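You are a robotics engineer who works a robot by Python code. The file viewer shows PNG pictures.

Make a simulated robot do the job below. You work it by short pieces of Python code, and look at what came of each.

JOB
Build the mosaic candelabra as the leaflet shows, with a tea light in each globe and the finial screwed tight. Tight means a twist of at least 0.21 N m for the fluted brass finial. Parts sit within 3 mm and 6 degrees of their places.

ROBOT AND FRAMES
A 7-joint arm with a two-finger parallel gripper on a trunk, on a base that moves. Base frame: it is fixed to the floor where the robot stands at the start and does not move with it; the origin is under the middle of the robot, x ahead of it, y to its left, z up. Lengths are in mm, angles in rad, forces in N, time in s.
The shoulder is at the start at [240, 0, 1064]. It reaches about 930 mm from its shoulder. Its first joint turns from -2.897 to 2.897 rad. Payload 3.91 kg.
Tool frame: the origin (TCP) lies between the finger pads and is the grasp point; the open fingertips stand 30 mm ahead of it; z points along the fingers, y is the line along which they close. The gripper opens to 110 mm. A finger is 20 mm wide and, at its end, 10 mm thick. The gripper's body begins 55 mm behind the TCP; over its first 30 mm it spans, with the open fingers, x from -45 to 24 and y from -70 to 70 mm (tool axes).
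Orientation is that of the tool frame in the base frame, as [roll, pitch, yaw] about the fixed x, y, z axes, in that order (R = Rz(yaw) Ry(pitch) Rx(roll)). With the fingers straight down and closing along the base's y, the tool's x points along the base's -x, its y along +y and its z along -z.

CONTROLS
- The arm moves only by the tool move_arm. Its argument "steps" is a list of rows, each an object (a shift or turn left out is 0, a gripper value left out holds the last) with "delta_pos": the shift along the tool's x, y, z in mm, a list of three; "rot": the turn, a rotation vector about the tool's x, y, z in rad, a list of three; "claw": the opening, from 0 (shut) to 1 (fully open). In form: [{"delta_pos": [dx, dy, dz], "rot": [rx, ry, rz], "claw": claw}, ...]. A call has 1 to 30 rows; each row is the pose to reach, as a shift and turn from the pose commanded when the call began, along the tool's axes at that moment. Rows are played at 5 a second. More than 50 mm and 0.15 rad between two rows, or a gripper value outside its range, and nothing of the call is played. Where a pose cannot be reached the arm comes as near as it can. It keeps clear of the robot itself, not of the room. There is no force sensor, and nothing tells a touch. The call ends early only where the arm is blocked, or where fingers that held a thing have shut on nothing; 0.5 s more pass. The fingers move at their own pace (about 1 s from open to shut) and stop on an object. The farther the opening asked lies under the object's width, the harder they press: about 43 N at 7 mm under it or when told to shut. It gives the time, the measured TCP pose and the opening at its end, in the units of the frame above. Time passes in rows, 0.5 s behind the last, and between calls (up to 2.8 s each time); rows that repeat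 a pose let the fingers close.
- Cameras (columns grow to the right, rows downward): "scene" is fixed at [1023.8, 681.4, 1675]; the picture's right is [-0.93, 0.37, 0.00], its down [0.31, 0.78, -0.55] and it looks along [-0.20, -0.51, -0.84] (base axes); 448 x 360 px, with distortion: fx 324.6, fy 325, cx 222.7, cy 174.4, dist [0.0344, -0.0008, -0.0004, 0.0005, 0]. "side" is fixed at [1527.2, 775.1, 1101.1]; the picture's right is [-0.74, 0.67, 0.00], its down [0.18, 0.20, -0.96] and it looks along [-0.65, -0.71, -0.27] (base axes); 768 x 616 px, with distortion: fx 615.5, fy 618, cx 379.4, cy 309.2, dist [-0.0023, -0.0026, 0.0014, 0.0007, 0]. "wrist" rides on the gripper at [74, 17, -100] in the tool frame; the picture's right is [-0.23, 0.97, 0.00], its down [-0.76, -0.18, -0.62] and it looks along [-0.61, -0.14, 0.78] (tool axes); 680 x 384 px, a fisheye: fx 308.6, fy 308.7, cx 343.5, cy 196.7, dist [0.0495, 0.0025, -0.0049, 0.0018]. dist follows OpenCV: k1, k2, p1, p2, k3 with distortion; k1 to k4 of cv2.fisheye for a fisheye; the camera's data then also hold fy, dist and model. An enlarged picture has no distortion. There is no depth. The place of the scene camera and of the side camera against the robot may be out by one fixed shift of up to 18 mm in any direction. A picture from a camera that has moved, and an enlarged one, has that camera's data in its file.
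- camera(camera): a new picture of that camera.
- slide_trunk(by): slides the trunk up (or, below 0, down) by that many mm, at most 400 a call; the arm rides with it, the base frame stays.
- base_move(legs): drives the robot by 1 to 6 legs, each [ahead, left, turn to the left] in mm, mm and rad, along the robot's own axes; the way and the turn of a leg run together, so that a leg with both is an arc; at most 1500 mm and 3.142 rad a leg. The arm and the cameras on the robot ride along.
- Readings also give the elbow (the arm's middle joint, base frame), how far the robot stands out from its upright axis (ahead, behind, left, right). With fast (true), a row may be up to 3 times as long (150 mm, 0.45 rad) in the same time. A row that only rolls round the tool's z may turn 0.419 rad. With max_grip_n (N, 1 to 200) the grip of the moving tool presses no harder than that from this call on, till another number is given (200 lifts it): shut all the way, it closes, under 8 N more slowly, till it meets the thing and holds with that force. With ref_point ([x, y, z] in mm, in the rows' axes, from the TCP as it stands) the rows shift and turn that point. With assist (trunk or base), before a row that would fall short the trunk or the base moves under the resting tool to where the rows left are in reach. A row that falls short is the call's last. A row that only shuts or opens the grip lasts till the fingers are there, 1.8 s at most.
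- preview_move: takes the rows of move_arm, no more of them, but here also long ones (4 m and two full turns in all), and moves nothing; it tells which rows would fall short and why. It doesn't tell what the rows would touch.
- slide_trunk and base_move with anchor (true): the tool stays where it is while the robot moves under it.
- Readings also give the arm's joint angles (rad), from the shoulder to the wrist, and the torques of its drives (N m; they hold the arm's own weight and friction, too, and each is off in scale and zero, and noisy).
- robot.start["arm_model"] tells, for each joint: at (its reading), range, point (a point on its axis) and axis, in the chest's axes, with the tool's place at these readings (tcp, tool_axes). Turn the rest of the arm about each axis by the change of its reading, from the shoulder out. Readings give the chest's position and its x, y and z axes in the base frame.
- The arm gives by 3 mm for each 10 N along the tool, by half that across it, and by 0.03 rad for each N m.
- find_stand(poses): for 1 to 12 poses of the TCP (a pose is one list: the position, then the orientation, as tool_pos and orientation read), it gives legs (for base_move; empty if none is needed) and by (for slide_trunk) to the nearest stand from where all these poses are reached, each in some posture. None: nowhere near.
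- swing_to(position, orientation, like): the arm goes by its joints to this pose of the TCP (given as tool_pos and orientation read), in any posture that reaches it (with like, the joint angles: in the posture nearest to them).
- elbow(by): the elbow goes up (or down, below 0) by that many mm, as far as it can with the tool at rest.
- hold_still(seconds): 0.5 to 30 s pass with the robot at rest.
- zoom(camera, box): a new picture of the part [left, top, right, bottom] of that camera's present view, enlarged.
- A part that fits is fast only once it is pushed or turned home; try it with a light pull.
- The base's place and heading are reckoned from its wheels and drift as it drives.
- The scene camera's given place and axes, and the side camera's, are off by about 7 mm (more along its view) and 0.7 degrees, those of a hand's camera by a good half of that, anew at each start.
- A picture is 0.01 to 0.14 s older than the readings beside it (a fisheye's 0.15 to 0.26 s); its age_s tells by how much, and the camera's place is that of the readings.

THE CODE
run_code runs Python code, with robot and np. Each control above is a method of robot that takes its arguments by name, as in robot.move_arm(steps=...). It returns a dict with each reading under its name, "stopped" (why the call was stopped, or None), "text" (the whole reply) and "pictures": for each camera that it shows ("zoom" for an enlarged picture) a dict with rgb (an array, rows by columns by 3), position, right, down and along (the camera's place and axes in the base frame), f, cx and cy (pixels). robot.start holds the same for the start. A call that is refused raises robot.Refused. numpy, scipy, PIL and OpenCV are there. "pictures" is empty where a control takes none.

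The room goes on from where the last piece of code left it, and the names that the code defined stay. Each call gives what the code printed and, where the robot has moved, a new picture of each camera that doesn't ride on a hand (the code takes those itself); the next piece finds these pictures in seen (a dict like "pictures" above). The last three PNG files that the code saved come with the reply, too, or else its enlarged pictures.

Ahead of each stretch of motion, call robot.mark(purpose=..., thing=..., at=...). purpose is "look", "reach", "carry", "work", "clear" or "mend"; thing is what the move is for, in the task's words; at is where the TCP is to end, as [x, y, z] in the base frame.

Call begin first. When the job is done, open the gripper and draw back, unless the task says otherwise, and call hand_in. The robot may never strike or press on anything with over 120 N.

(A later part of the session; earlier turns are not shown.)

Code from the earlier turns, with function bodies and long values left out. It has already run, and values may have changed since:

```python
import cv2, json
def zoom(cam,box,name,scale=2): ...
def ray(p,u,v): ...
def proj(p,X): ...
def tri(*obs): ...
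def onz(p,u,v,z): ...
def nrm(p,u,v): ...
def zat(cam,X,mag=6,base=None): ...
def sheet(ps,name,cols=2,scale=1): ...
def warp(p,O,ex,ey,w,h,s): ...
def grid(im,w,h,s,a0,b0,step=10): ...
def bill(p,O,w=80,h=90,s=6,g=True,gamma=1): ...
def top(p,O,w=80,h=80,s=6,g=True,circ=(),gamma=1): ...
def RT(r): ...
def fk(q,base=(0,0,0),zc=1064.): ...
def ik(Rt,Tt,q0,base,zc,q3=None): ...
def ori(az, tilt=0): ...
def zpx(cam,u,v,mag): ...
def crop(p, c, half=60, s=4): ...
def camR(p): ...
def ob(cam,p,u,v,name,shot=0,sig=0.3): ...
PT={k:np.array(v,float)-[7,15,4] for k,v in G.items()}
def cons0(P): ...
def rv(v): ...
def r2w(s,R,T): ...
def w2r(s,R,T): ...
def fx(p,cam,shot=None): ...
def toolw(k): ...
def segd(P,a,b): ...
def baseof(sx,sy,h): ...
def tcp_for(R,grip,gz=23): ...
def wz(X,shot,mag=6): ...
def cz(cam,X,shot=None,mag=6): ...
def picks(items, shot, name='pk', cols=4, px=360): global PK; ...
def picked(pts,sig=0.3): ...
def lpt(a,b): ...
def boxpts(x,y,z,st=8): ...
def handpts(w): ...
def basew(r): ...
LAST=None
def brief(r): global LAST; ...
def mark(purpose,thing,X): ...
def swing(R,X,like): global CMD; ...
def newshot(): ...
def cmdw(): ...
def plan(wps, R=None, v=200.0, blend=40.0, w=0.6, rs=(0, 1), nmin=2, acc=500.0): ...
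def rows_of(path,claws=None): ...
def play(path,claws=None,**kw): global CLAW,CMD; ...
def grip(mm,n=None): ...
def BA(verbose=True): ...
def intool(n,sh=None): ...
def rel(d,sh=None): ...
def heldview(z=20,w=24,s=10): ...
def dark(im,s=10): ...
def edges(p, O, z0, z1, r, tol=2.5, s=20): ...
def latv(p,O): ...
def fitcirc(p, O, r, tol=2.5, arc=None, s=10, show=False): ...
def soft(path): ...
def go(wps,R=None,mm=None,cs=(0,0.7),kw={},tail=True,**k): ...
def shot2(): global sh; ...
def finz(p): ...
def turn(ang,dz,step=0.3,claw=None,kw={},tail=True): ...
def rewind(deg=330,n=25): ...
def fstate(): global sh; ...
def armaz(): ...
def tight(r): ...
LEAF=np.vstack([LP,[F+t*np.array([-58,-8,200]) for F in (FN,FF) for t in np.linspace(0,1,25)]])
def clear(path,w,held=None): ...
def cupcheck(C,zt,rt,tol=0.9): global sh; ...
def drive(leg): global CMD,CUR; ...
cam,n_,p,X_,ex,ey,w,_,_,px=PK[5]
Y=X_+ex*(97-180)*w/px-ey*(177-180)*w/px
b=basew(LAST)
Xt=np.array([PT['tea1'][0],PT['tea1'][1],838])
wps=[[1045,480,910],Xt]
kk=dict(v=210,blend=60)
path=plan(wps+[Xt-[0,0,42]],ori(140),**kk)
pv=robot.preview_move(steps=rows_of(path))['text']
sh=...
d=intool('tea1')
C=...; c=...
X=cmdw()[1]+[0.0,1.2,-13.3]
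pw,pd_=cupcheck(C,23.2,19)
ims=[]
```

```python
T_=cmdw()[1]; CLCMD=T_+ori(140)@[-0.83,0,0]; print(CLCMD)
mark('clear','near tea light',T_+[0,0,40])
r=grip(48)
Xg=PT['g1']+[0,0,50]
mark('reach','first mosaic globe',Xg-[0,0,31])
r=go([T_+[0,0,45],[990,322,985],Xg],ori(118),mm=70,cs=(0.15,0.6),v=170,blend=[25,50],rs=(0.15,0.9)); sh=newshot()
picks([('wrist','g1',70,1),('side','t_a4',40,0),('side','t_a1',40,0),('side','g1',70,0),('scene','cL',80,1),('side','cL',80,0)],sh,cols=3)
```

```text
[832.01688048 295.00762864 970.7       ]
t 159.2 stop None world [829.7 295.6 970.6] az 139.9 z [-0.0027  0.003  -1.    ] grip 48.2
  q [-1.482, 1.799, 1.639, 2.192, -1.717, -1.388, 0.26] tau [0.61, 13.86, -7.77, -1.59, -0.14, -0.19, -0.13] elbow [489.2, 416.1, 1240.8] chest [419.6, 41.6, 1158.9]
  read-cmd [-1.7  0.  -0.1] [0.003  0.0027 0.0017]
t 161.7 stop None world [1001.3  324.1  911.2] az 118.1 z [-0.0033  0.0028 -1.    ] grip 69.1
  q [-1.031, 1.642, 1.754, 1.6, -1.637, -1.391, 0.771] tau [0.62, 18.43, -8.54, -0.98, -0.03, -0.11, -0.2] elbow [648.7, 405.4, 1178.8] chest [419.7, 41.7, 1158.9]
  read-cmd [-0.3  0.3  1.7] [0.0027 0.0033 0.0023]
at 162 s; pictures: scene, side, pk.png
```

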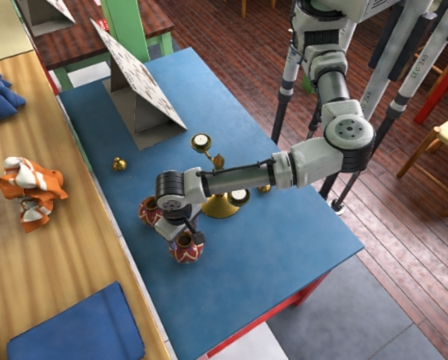

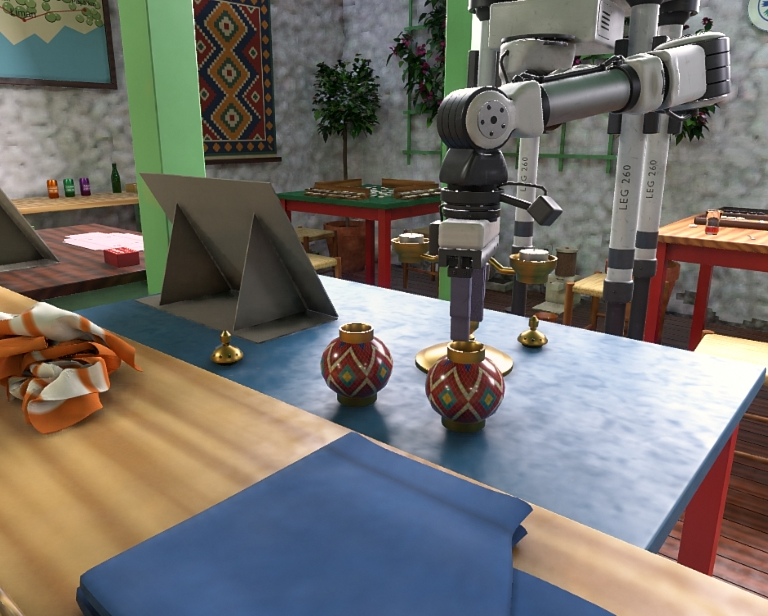

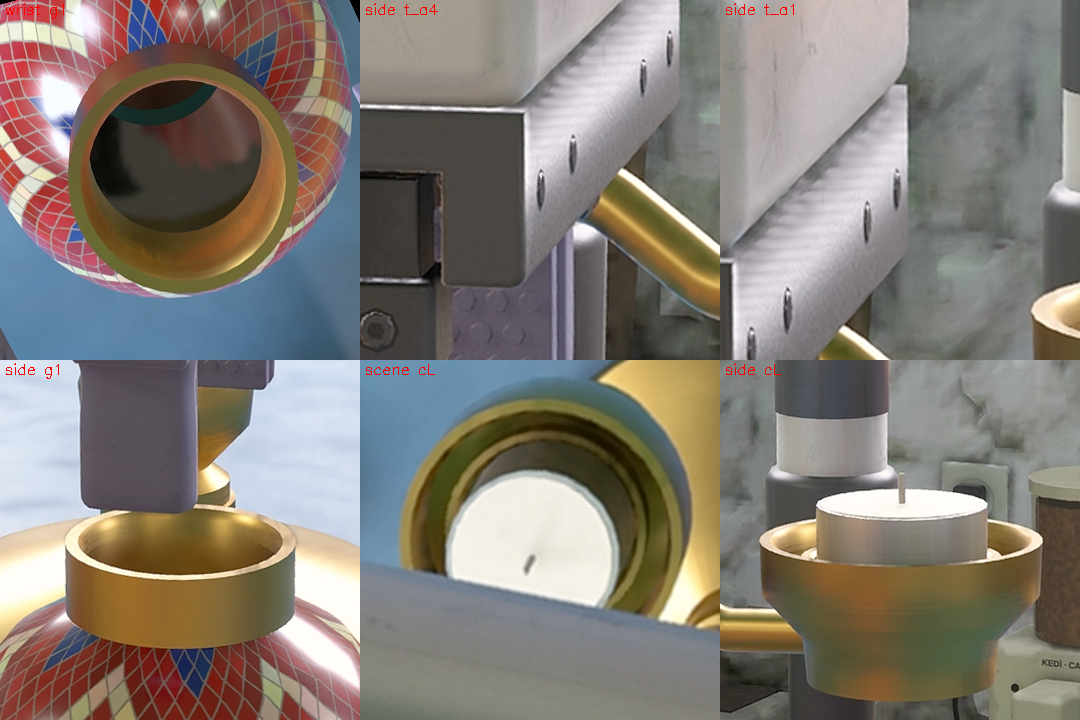

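```python
picked([(183.5,178),(541,189),(897,188)])
BA(False)
def take_globe(n_):
    d=intool(n_); print(d); X=rel(d-[0,0,19.5])
    r=go([X],v=80,mm=60); shot2()
    pw=wz(PT[n_],sh,3); c=fitcirc(pw,PT[n_],22.5,1.5); print(c,intool(c[0]))
    if not(c[2]>0.5 and np.abs(intool(c[0])[:2]).max()<2.5):
        sheet([top(pw,PT[n_],70,70,8)],'b',1); return None
    r=grip(37,24); shot2()
    R,T=toolw(sh); pw=wz(T+R@[0,0,19],sh,3); c0=fitcirc(pw,T+R@[intool(c[0])[0],0,19],22.5,1.2); h0=intool(c0[0]); print(c0,h0)
    sheet([top(pw,PT[n_],70,70,8),bill(cz('side',PT[n_]),PT[n_],70,70,8)],'b',2)
    if not 41<r['grip_width']<46: return None
    return h0
def heldc(z,rad,h0,tol=1.2):
    shot2(); R,T=toolw(sh); pw=wz(T+R@[0,0,z],sh,3); c=fitcirc(pw,T+R@h0,rad,tol); print(c,intool(c[0])); return intool(c[0]),c[2]
def globecheck(C,h0):
    global sh
    sh=newshot(); R,T=toolw(sh); pw=wz(T+R@[0,0,40],sh,2); c=fitcirc(pw,T+R@h0,22.5,1.2); print('held',c,intool(c[0]))
    pd_=cz('side',C+[0,0,50]); ps_=cz('scene',C+[0,0,30])
    sheet([bill(pd_,C+[0,0,45],110,150,6),bill(ps_,C+[0,0,10],110,150,6)],'a',2); return pw,pd_,ps_
h0=take_globe('g1')
if h0 is not None:
    C=PT['cL']; off=ori(140)@[h0[0],h0[1],0]; Xc=np.array([CLCMD[0]-off[0],CLCMD[1]-0.3-off[1],1064])
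    mark('carry','first mosaic globe',Xc-[0,0,14])
    r=go([cmdw()[1]+[0,0,15]],v=60); h1,ok=heldc(19,22.5,h0)
    if ok>0.6 and np.linalg.norm(h1-h0)<0.4:
        r=go([[1001,324,1097],[Xc[0],Xc[1],1100],Xc],ori(140),v=150,blend=[70,20],rs=(0.1,0.85))
        pw,pd_,ps_=globecheck(C,h0)
```

```text
res ('scene', 0, 't_b1') 0.83
cost 49.0 wrist [-1.5487e+00 -2.2150e-01 -3.9790e+00  1.9000e-03 -4.0000e-03  2.3000e-03] stand [  2.0667 -10.2245  -0.0147] shot [-3.046e-01 -3.711e-01 -8.929e-01 -5.000e-04  1.000e-04  5.000e-04]
[-0.20007872  1.09402438 50.67219657]
t 163.3 stop None world [1001.7  325.8  880.1] az 118.2 z [-0.0033  0.0028 -1.    ] grip 60.3
  q [-1.021, 1.607, 1.796, 1.581, -1.606, -1.347, 0.775] tau [0.53, 18.63, -8.69, -0.5, -0.13, -0.23, -0.17] elbow [650.1, 402.4, 1163.8] chest [419.8, 41.7, 1158.5]
  read-cmd [-0.6  1.8  1.8] [0.0027 0.0033 0.0023]
(array([1000.18,  324.68,  859.63]), np.float64(22.2), 1.0) [-0.17853595 -1.37991682 19.57921843]
t 164.7 stop None world [1000.3  325.6  879.1] az 118.2 z [-0.0033  0.0028 -1.    ] grip 44.7
  q [-1.021, 1.607, 1.798, 1.581, -1.604, -1.347, 0.775] tau [0.46, 19.1, -8.55, -0.55, -0.05, -0.05, -0.18] elbow [650.9, 401.9, 1164.1] chest [419.8, 41.7, 1158.5]
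  read-cmd [-2.   1.6  0.8] [0.0027 0.0033 0.0023]
(array([1000.2 ,  324.89,  859.2 ]), np.float64(22.34), 0.9) [-0.50678147  0.05664953 19.0053071 ]
t 165.8 stop None world [1002.2  325.   894.6] az 118.2 z [-0.0033  0.0028 -1.    ] grip 44.5
  q [-1.025, 1.623, 1.775, 1.588, -1.62, -1.37, 0.775] tau [0.55, 19.23, -9.12, -1.02, -0.11, -0.2, -0.13] elbow [649.4, 402.8, 1169.1] chest [419.8, 41.7, 1158.5]
  read-cmd [-0.1  1.   1.3] [0.0027 0.0033 0.0023]
(array([1002.09,  324.24,  874.7 ]), np.float64(22.34), 0.93) [-0.52578055  0.0453577  19.0052608 ]
t 169.3 stop None world [ 829.9  295.9 1065.4] az 139.9 z [ 7.0e-04 -5.3e-03 -1.0e+00] grip 44.5
  q [-1.508, 1.829, 1.391, 2.143, -1.887, -1.576, 0.29] tau [0.29, 13.51, -8.28, -2.65, -0.06, -0.11, -0.19] elbow [482.5, 414.9, 1256.5] chest [418.9, 41.1, 1158.9]
  read-cmd [-1.7  0.9  1.4] [-0.0053 -0.0008 -0.0022]
held (array([ 830.32,  295.51, 1046.4 ]), np.float64(22.39), 0.95) [-5.00157870e-01 -7.77860624e-03  1.90023032e+01]
at 169 s; pictures: scene, side, b.png, a.png
```

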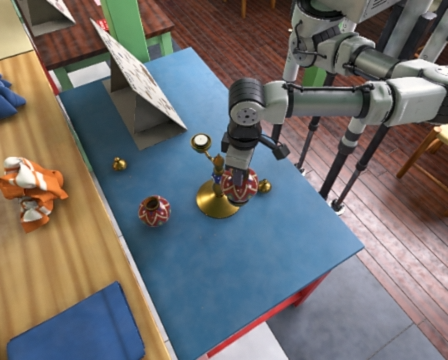

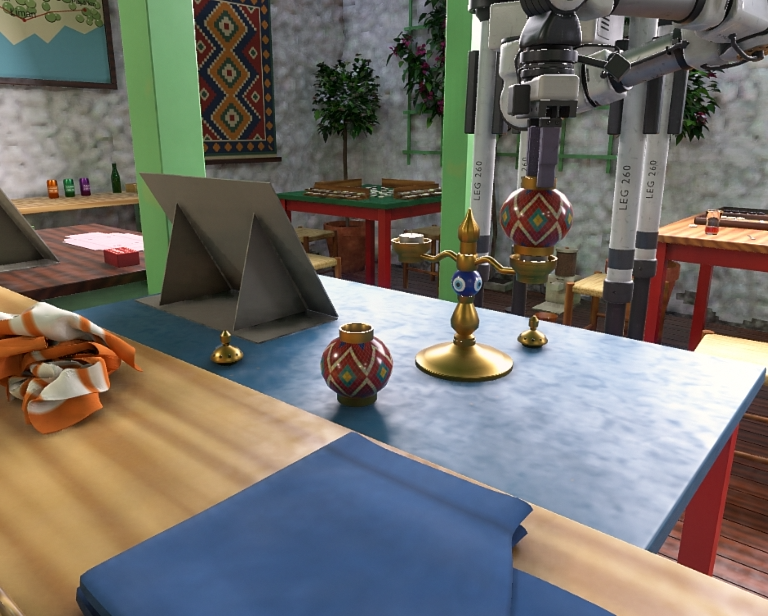

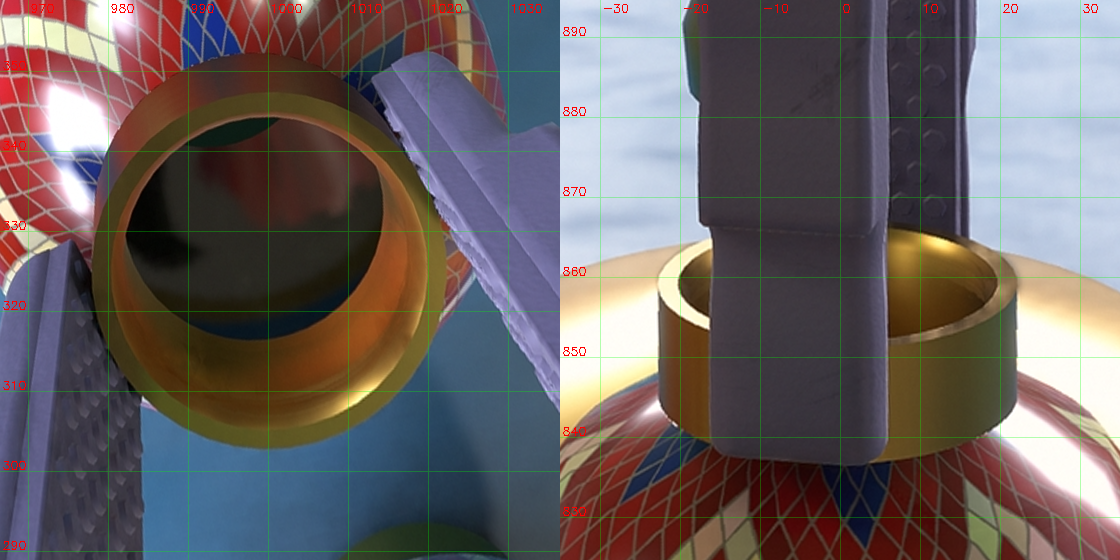

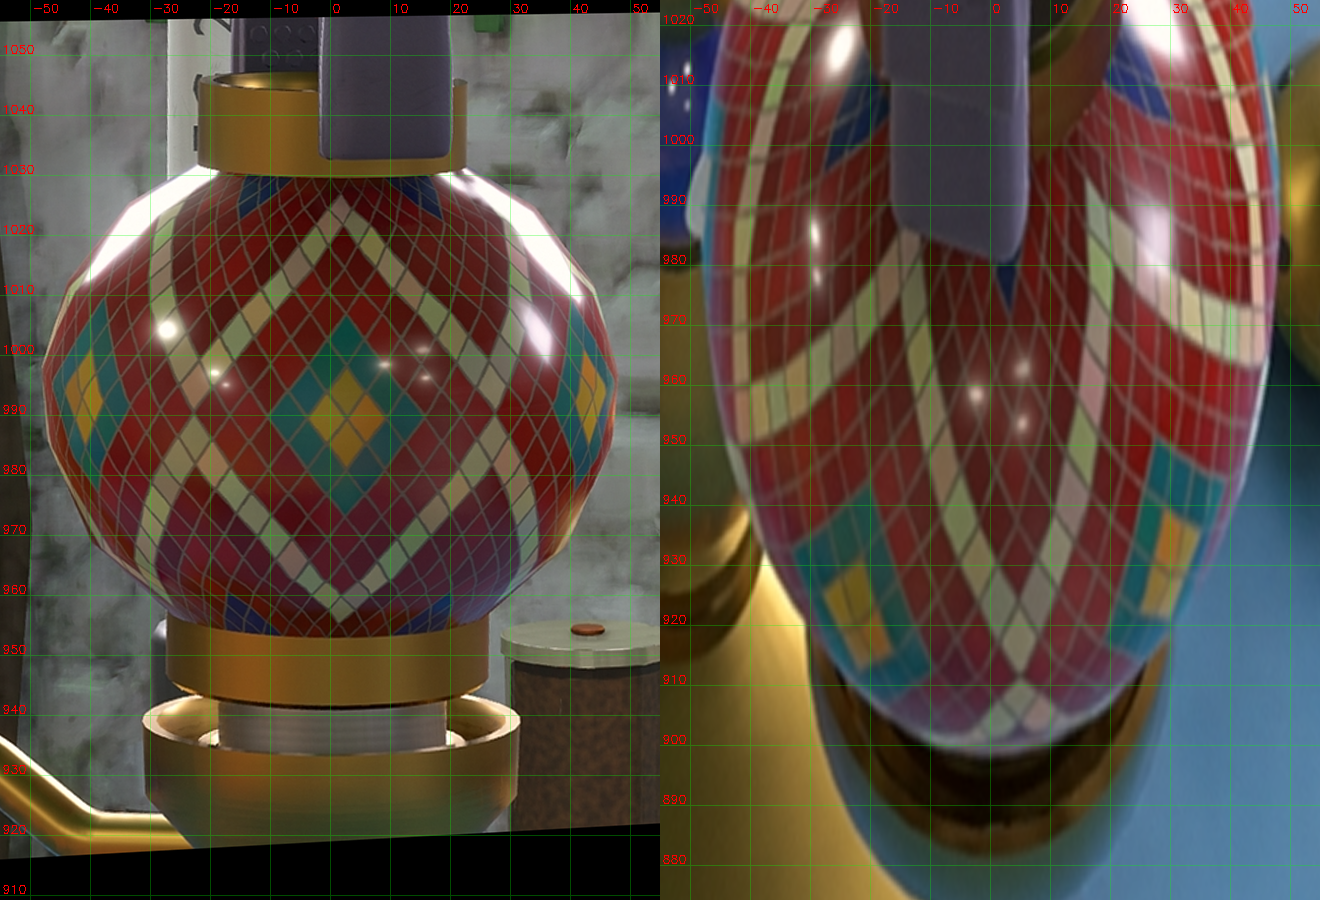

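```python
T_=cmdw()[1]
r=go([T_+[0.3,0.6,-4],T_+[0.3,0.6,-14.3]],v=30,blend=2)
pw,pd_,ps_=globecheck(C,h0)
b=basew(LAST)
GL=np.array([PT[n_]+[rr*np.cos(a),rr*np.sin(a),z] for n_ in ['cL','cR'] for rr,z in [(22.5,92),(35,68),(44,55),(48,42),(42,20)] for a in np.linspace(0,6.28,30)])
for n_,X,R in [('g2',PT['g2']+[0,0,19],ori(137)),('cap1',PT['cap1']+[0,0,8],ori(137))]:
  for q3 in [1.7,1.85,2.1]:
    q,e=ik(R,X,np.array(LAST['joint angles']),b,1159,q3); _,_,p=fk(q,b,1159); print(n_,q.round(2),p[3].round(),round(segd(GL,p[4],p[5])),round(segd(GL,p[3],p[4])),round(segd(GL,p[1],p[3])),round(segd(LEAF,p[4],p[5])))
```

```text
t 170.7 stop None world [ 831.1  296.2 1051.7] az 139.9 z [ 0.0014 -0.0046 -1.    ] grip 44.5
  q [-1.508, 1.81, 1.419, 2.152, -1.855, -1.56, 0.288] tau [0.34, 13.26, -8.2, -2.3, -0.09, -0.18, -0.11] elbow [481.7, 418.0, 1249.1] chest [418.8, 41.1, 1158.9]
  read-cmd [-0.8  0.6  2. ] [-0.0045 -0.0015 -0.0022]
held (array([ 831.54,  295.8 , 1032.7 ]), np.float64(22.39), 0.93) [-5.07204625e-01 -1.07623836e-02  1.90022726e+01]
g2 [-0.77  1.51  1.7   1.59 -1.5  -1.44  0.17] [ 736.  349. 1132.] 82 84 134 297
g2 [-0.74  1.66  1.85  1.59 -1.65 -1.29  0.17] [ 744.  343. 1180.] 114 120 169 297
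g2 [-0.65  1.87  2.1   1.59 -1.91 -1.06  0.22] [ 760.  314. 1249.] 156 173 222 297
cap1 [-0.19  1.39  1.7   1.26 -1.44 -1.39 -0.09] [ 853.  180. 1091.] 85 72 94 117
cap1 [-0.17  1.5   1.85  1.26 -1.59 -1.28 -0.1 ] [ 860.  176. 1124.] 102 94 114 118
cap1 [-0.1   1.67  2.1   1.26 -1.85 -1.11 -0.07] [ 867.  155. 1176.] 132 129 150 118
at 171 s; pictures: scene, side, a.png
```

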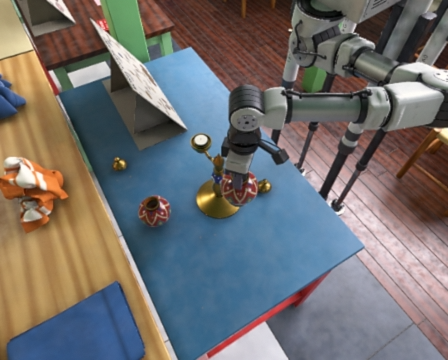

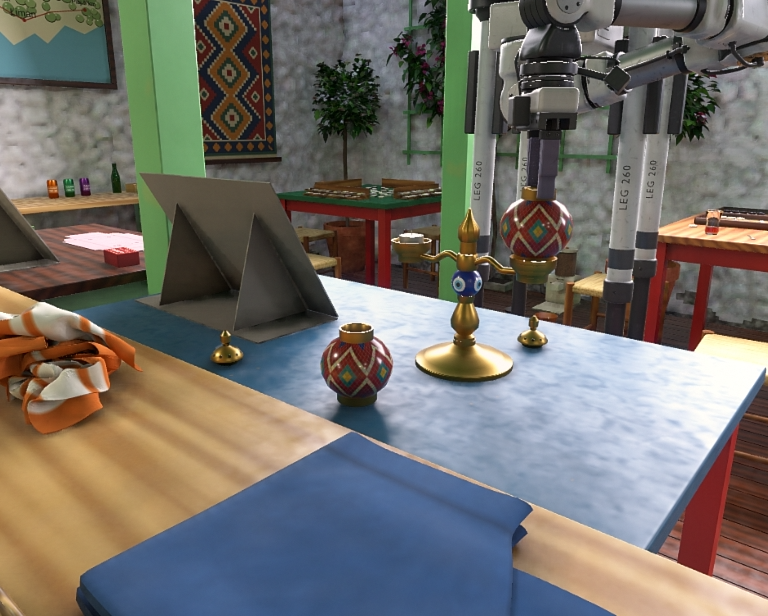

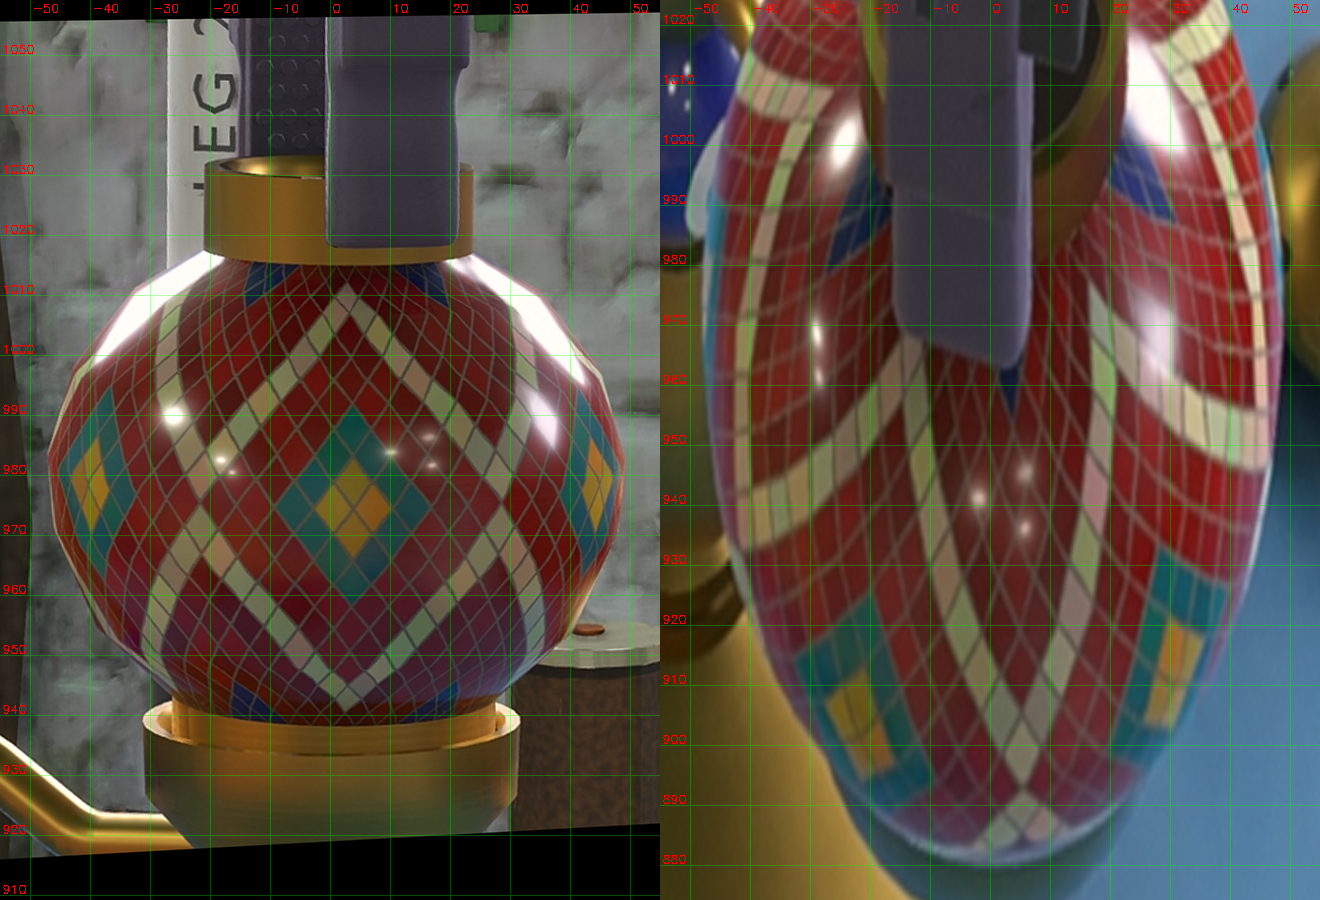

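```python
T_=cmdw()[1]; GLCMD=T_.copy()
mark('clear','first mosaic globe',T_+[0,0,35])
r=grip(58)
Xg=PT['g2']+[0,0,50]
mark('reach','second mosaic globe',Xg-[0,0,31])
r=go([T_+[0,0,45],[1035,192,1030],Xg],ori(137.5),mm=70,cs=(0.15,0.6),v=180,blend=[25,80],rs=(0.15,0.9)); sh=newshot()
q=np.array(r['joint angles']); _,_,p=fk(q,b,r['chest position'][2]); print('forearm',segd(GL,p[4],p[5]))
PT['nL']=PT['cL']+[0,0,92]; PT['nR']=PT['cR']+[0,0,92]
picks([('wrist','g2',70,1),('side','g2',70,0),('side','nL',70,0),('side','cL',80,0)],sh,cols=4)
```

```text
t 171.5 stop None world [ 831.   296.2 1051.7] az 139.9 z [ 0.0014 -0.0046 -1.    ] grip 58.3
  q [-1.508, 1.81, 1.419, 2.152, -1.855, -1.56, 0.288] tau [0.72, 13.23, -7.81, -2.62, -0.15, -0.2, -0.15] elbow [481.7, 418.0, 1249.1] chest [418.8, 41.1, 1158.9]
  read-cmd [-0.9  0.6  2. ] [-0.0045 -0.0015 -0.0022]
t 174.8 stop None world [1052.   182.2  909.4] az 137.6 z [ 0.0011 -0.0032 -1.    ] grip 68.6
  q [-0.766, 1.644, 1.756, 1.611, -1.639, -1.381, 0.157] tau [0.55, 17.97, -8.53, -0.98, -0.03, -0.1, -0.13] elbow [732.5, 354.9, 1178.3] chest [419.6, 41.1, 1161.1]
  read-cmd [-1.1  0.  -0.2] [-0.0032 -0.0012  0.0024]
forearm 126.68832779916288
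at 175 s; pictures: scene, side, pk.png
```

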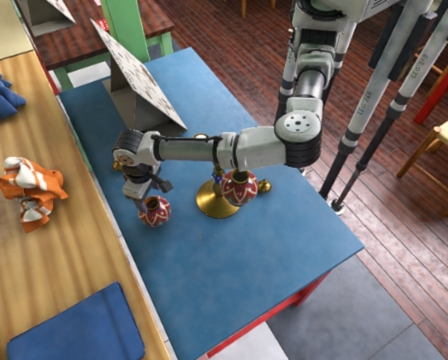

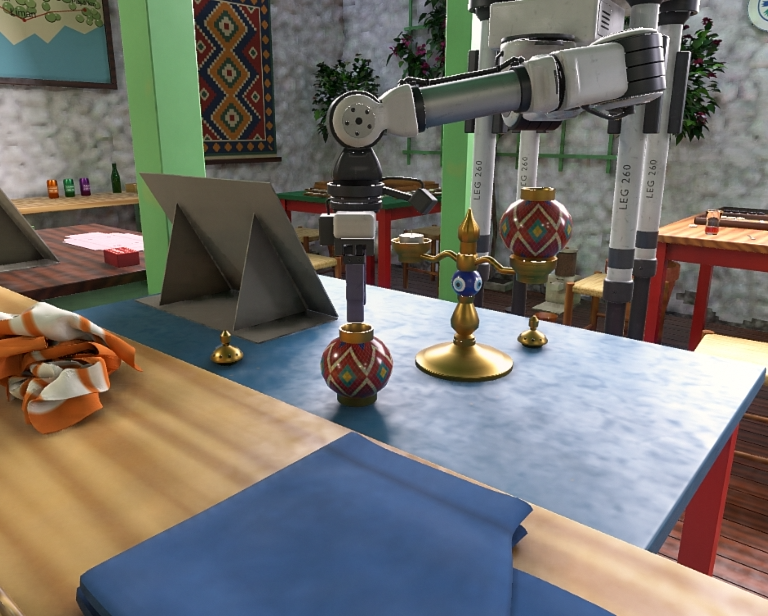

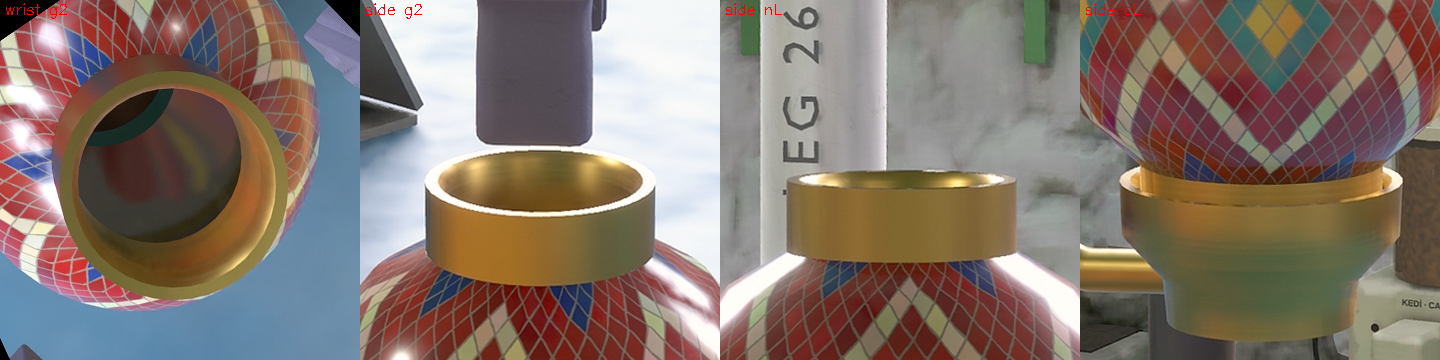

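```python
picked([(174.5,185.5)])
BA(False)
h0=take_globe('g2')
if h0 is not None:
    C=PT['cR']; off=ori(140)@[h0[0],h0[1],0]; Xc=np.array([C[0]-off[0],C[1]+0.4-off[1],1064])
    mark('carry','second mosaic globe',Xc-[0,0,14])
    r=go([cmdw()[1]+[0,0,15]],v=60); h1,ok=heldc(19,22.5,h0)
    if ok>0.6 and np.linalg.norm(h1-h0)<0.4:
        r=go([[1052,180,1097],[Xc[0],Xc[1],1100],Xc],ori(140),v=150,blend=[80,20],rs=(0.1,0.85))
        pw,pd_,ps_=globecheck(C,h0)
```

```text
res ('scene', 0, 't_b1') 0.82
cost 51.2 wrist [-1.5368e+00 -2.1330e-01 -3.9933e+00  2.0000e-03 -4.0000e-03  2.4000e-03] stand [  2.6672 -10.1764  -0.0134] shot [ 4.524e-01  5.453e-01 -9.550e-02  1.000e-04 -1.000e-04  0.000e+00]
[-0.55904989 -0.67764326 49.69112904]
t 176.6 stop None world [1053.5  179.3  879.6] az 137.7 z [ 0.0011 -0.0032 -1.    ] grip 60.5
  q [-0.752, 1.616, 1.801, 1.597, -1.613, -1.337, 0.154] tau [0.81, 18.42, -8.57, -0.95, -0.09, -0.16, -0.14] elbow [731.4, 353.8, 1162.9] chest [419.5, 41.3, 1158.4]
  read-cmd [-0.1 -2.2  0.2] [-0.0032 -0.0012  0.0024]
(array([1052.89,  181.08,  859.62]), np.float64(22.0), 0.96) [ 1.74636097  0.22857471 19.87901996]
t 177.8 stop None world [1053.6  179.2  879.5] az 137.7 z [ 0.0018 -0.0025 -1.    ] grip 44.7
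  q [-0.752, 1.616, 1.801, 1.597, -1.611, -1.337, 0.154] tau [0.52, 18.89, -8.47, -0.58, -0.04, -0.13, -0.2] elbow [731.4, 353.8, 1162.9] chest [419.5, 41.3, 1158.4]
  read-cmd [ 0.  -2.3  0.1] [-0.0024 -0.0019  0.0024]
(array([1053.11,  181.01,  860.4 ]), np.float64(22.1), 0.94) [ 1.67503043  0.31312359 18.99940066]
t 178.9 stop None world [1052.4  181.9  895.6] az 137.7 z [ 0.0011 -0.0032 -1.    ] grip 44.2
  q [-0.759, 1.632, 1.777, 1.606, -1.628, -1.36, 0.155] tau [0.55, 19.67, -9.58, -1.24, -0.22, -0.26, -0.12] elbow [733.6, 355.2, 1170.5] chest [419.6, 41.3, 1158.4]
  read-cmd [-1.3  0.4  1.2] [-0.0032 -0.0012  0.0024]
(array([1051.77,  183.65,  876.5 ]), np.float64(22.1), 0.95) [ 1.67957986  0.22361667 18.99922238]
t 182.6 stop None world [ 860.    85.8 1064. ] az 140.1 z [ 3.0e-04  1.9e-03 -1.0e+00] grip 44.2
  q [-1.028, 1.869, 1.356, 2.293, -1.934, -1.531, -0.347] tau [0.35, 12.09, -7.6, -3.16, -0.09, -0.17, -0.18] elbow [643.4, 386.1, 1271.5] chest [418.1, 41.2, 1158.5]
  read-cmd [-1.1  1.2  0. ] [ 0.0019 -0.0002  0.0021]
held (array([ 858.79,   87.15, 1045.  ]), np.float64(22.05), 0.9) [ 1.72237231  0.21017363 19.00209071]
at 183 s; pictures: scene, side, b.png, a.png
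```

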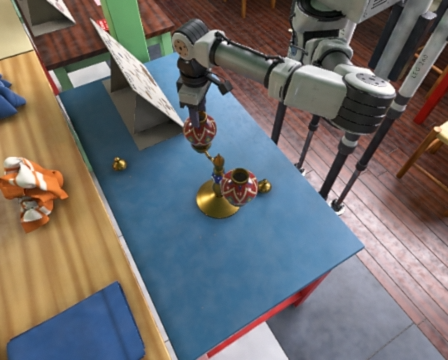

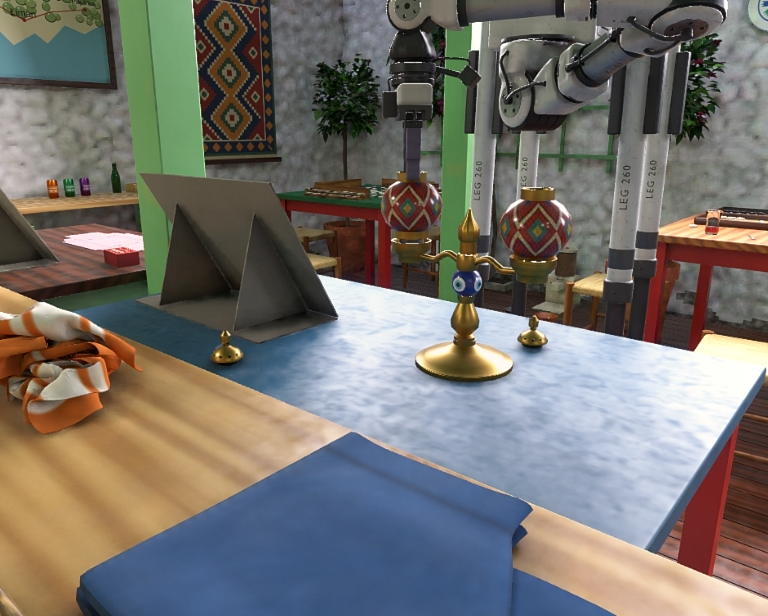

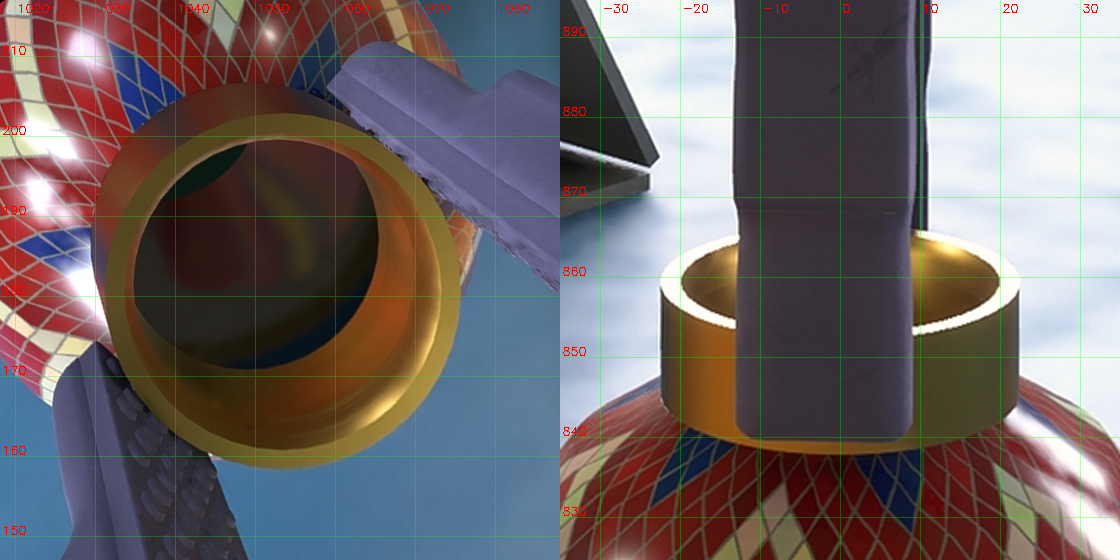

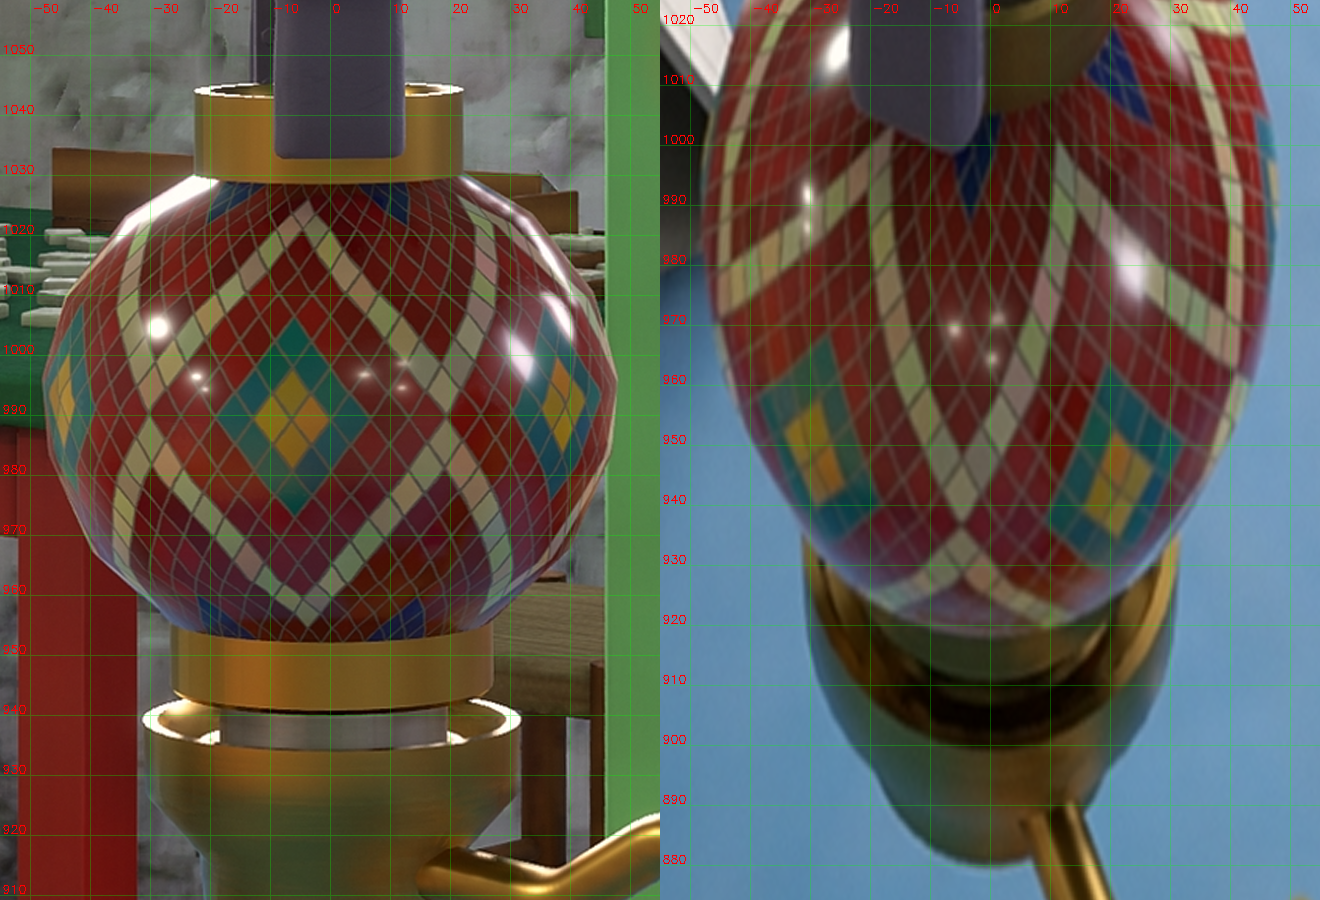

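```python
T_=cmdw()[1]
r=go([T_+[0,0,-12.7]],v=30)
pw,pd_,ps_=globecheck(C,h0)
Oc=PT['cap1']-[0,0,22]; sheet([bill(cz('side',Oc),Oc,70,80,8),top(cz('scene',Oc-[0,0,12]),Oc-[0,0,12],70,70,8),top(cz('scene',PT['cap2']-[0,0,34]),PT['cap2']-[0,0,34],70,70,8)],'b',3); print(PT['cap1'],PT['cap2'])
```

```text
t 183.9 stop None world [ 859.9   84.6 1053.2] az 140.1 z [ 0.0023  0.0028 -1.    ] grip 44.2
  q [-1.023, 1.855, 1.386, 2.306, -1.902, -1.517, -0.354] tau [0.66, 12.0, -7.18, -3.05, -0.22, -0.2, -0.11] elbow [648.3, 387.1, 1267.5] chest [417.9, 41.2, 1158.6]
  read-cmd [-1.2 -0.1  1.9] [ 0.0028 -0.0023  0.0021]
held (array([ 858.69,   85.86, 1034.2 ]), np.float64(22.04), 0.92) [ 1.73346024  0.18991505 19.00080492]
[1115.09847847  -59.69864833  810.30694788] [694.87432238 210.99993898 810.39427017]
at 184 s; pictures: scene, side, a.png, b.png
```

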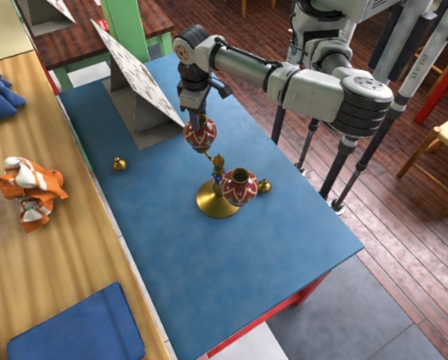

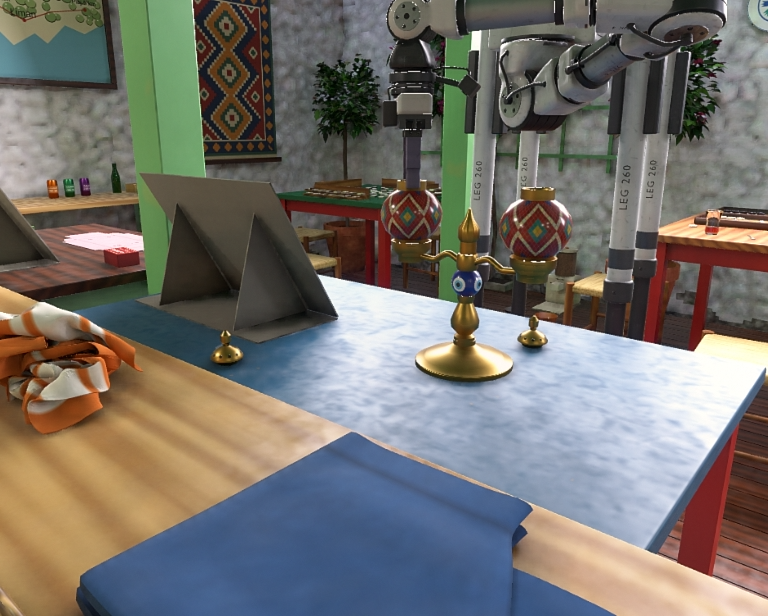

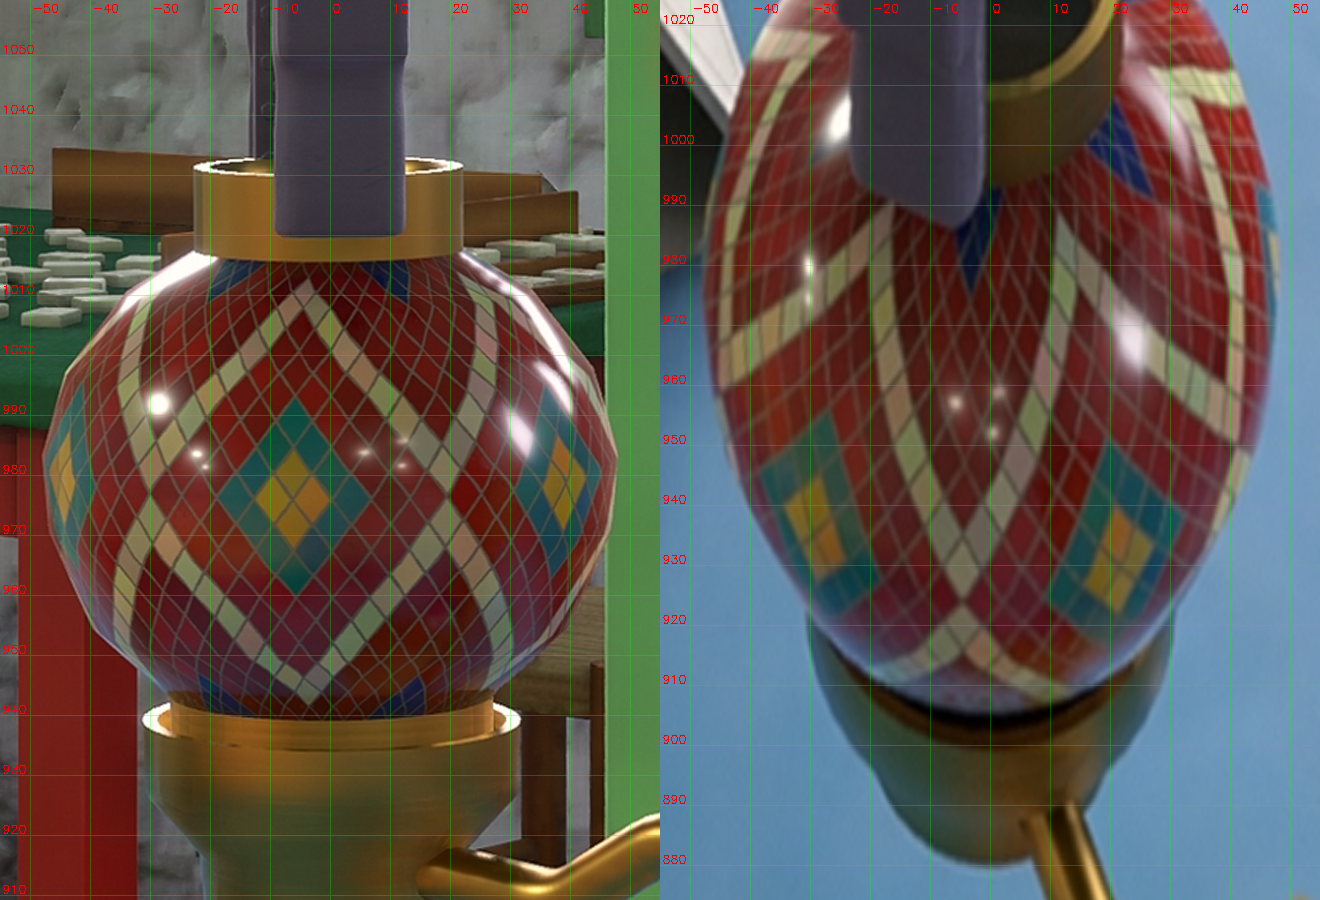

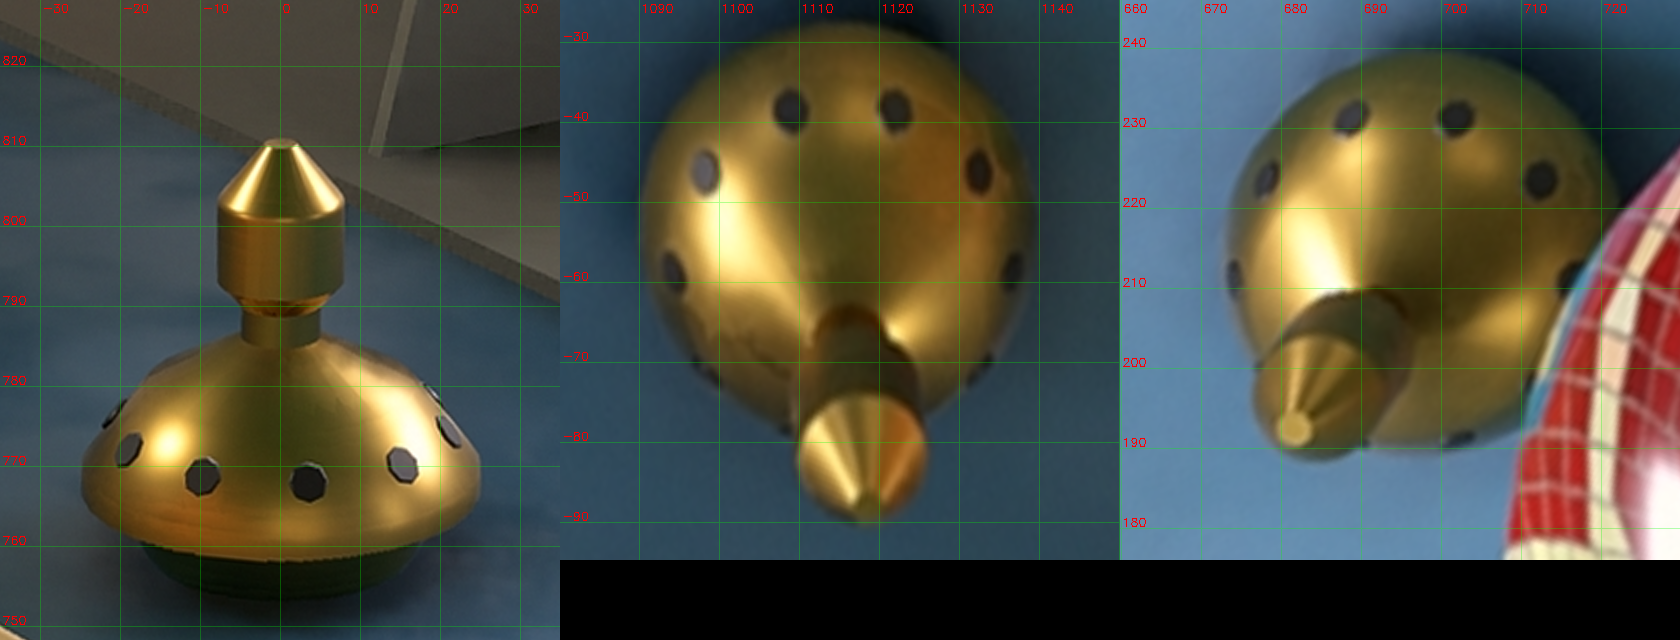

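```python
T_=cmdw()[1]; GRCMD=T_+ori(140)@[1.0,0,0]
mark('clear','second mosaic globe',T_+[0,0,35])
r=grip(58)
Xg=PT['cap1']+[0,0,55]; wps=[T_+[0,0,45],[1095,-20,1030],Xg]; kk=dict(v=190,blend=[25,80],rs=(0.15,0.9))
print(clear(plan(wps,ori(150),**kk),58))
mark('reach','far brass cap',Xg-[0,0,46])
r=go(wps,ori(150),mm=44,cs=(0.3,0.7),**kk); sh=newshot()
q=np.array(r['joint angles']); _,_,p=fk(q,b,r['chest position'][2]); print('arm',segd(GL,p[4],p[5]),segd(GL,p[3],p[4]),segd(GL,p[1],p[3]))
picks([('wrist','cap1',40,1),('side','cap1',40,0),('side','nR',70,0),('side','cR',80,0)],sh,cols=4)
```

```text
t 184.7 stop None world [ 859.9   84.6 1053.1] az 140.1 z [ 0.0023  0.0028 -1.    ] grip 58.7
  q [-1.023, 1.855, 1.386, 2.306, -1.902, -1.517, -0.354] tau [0.6, 12.48, -7.02, -2.8, -0.15, -0.21, -0.16] elbow [648.3, 387.1, 1267.5] chest [418.0, 41.2, 1158.5]
  read-cmd [-1.2 -0.1  1.8] [ 0.0028 -0.0023  0.0021]
[206, 209, 177, 144, 113, 88, 73, 73, 66, 58, 59, 64, 69, 69]
t 188.2 stop None world [1114.2  -59.2  866. ] az 149.9 z [ 8.0e-04 -4.6e-03 -1.0e+00] grip 43.3
  q [-0.19, 1.571, 1.808, 1.306, -1.635, -1.339, -0.333] tau [0.84, 20.45, -8.07, -0.92, -0.05, -0.13, -0.21] elbow [855.2, 195.6, 1152.7] chest [417.9, 41.2, 1158.5]
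  read-cmd [-0.9  0.5  0.7] [-0.0046 -0.0009 -0.0014]
arm 126.11627780754051 121.38171338689415 138.95023559386493
at 188 s; pictures: scene, side, pk.png
```

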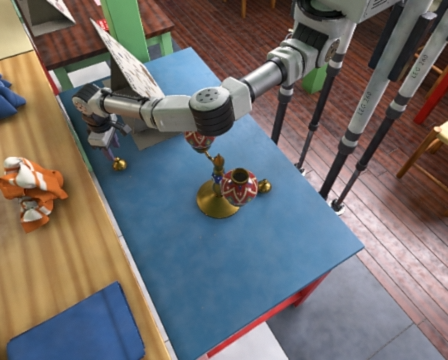

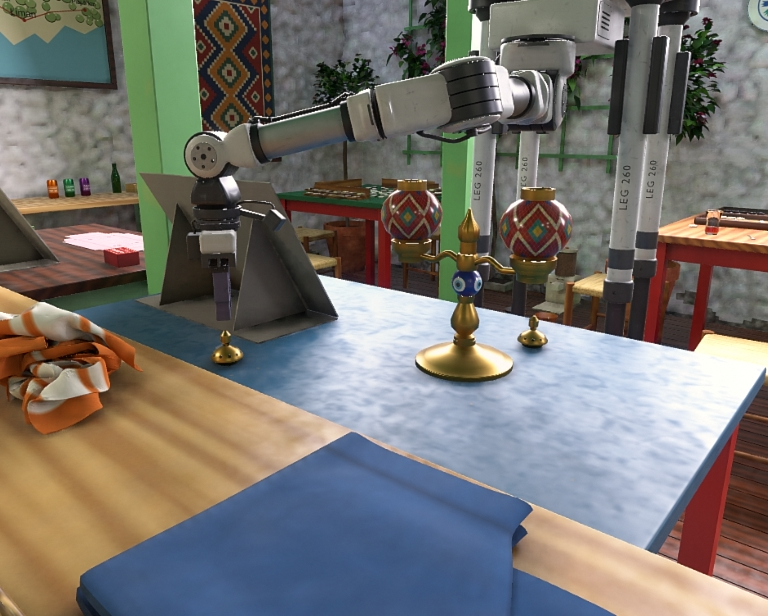

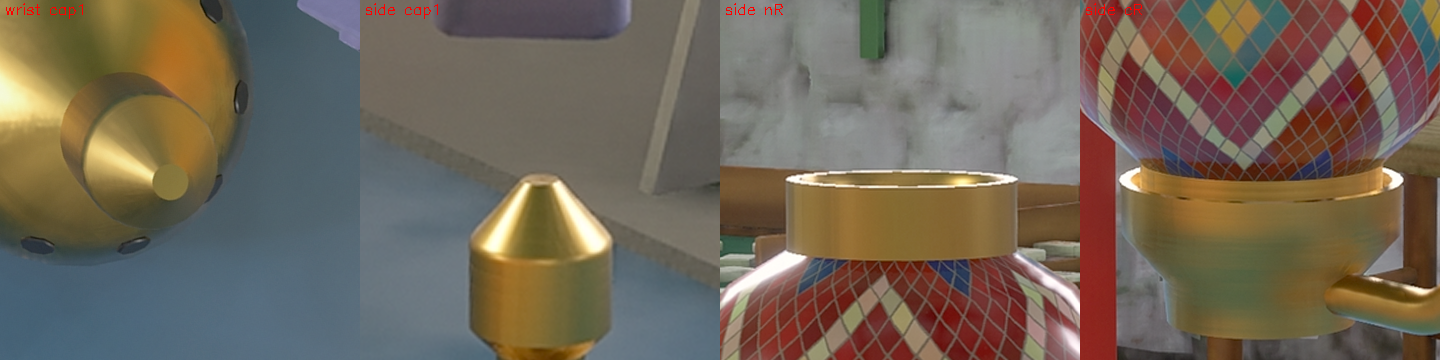

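```python
picked([(170.5,182.5)])
BA(False)
def take_cap(n_,X=None):
    d=intool(n_); print(d); X=rel(d-[0,0,8.5]) if X is None else X
    r=go([X],v=85,mm=32); shot2()
    R,T=toolw(sh); pw=wz(PT[n_],sh,4); K=PT[n_]-[0,0,7.9]; e=edges(cz('side',K),K,795,800,8,2); print('side',e,intool(n_))
    if abs(e[0])>1.2 or abs(e[1]-16)>1.5:
        sheet([top(pw,PT[n_],50,50,10)],'b',1); return False
    r=grip(8,24); shot2()
    sheet([top(wz(PT[n_],sh,4),PT[n_],50,50,10),bill(cz('side',K),K-[0,0,10],70,70,7)],'b',2)
    return 13<r['grip_width']<17
def capview():
    shot2(); return heldview(8.5,30,10).astype('f4')
def capcheck(N):
    global sh
    sh=newshot(); R,T=toolw(sh); pw=wz(T+R@[0,0,40],sh,2.5); pd_=cz('side',N+[0,0,20]); ps_=cz('scene',N)
    sheet([bill(pd_,N+[0,0,20],80,100,7),bill(ps_,N+[0,0,0],80,100,7),top(pw,N,100,100,7,circ=[22.5])],'a',3); return pw,pd_,ps_
if take_cap('cap1'):
    v0=capview(); Xc=np.array([GRCMD[0],GRCMD[1],1096])
    mark('carry','far brass cap',Xc-[0,0,13])
    r=go([cmdw()[1]+[0,0,15]],v=60); v1=capview(); s=cv2.phaseCorrelate(v0,v1); print(s)
    if np.hypot(*s[0])<3 and r['grip_width']>13:
        wps=[[1110,-35,1060],[1000,40,1130],[Xc[0],Xc[1],1128],Xc]; kk=dict(v=170,blend=[80,50,20],rs=(0.1,0.85))
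        print(clear(plan(wps,ori(140),**kk),16,boxpts((-25,25),(-25,25),(30,60))))
        r=go(wps,ori(140),**kk)
        pw,pd_,ps_=capcheck(PT['nR'])
```

```text
res ('scene', 0, 't_b1') 0.83
cost 52.2 wrist [-1.5347e+00 -2.1010e-01 -3.9877e+00  2.0000e-03 -4.1000e-03  2.4000e-03] stand [  2.9454 -10.3401  -0.0122] shot [ 3.394e-01  1.053e-01  7.740e-02  0.000e+00 -1.000e-04  0.000e+00]
[-0.12431809 -0.5837643  55.79146379]
t 190.0 stop None world [1114.8  -59.1  820. ] az 150.1 z [ 8.0e-04 -4.6e-03 -1.0e+00] grip 31.3
  q [-0.168, 1.506, 1.852, 1.257, -1.595, -1.281, -0.323] tau [0.55, 21.23, -7.87, -0.44, -0.14, -0.2, -0.17] elbow [856.9, 187.3, 1126.4] chest [417.9, 41.2, 1158.8]
  read-cmd [-0.7  1.2  2. ] [-0.0046 -0.0009  0.0006]
side (np.float64(0.36), np.float64(18.41)) [-0.21444377 -0.6597068   9.79150559]
at 190 s; pictures: scene, side, b.png
```

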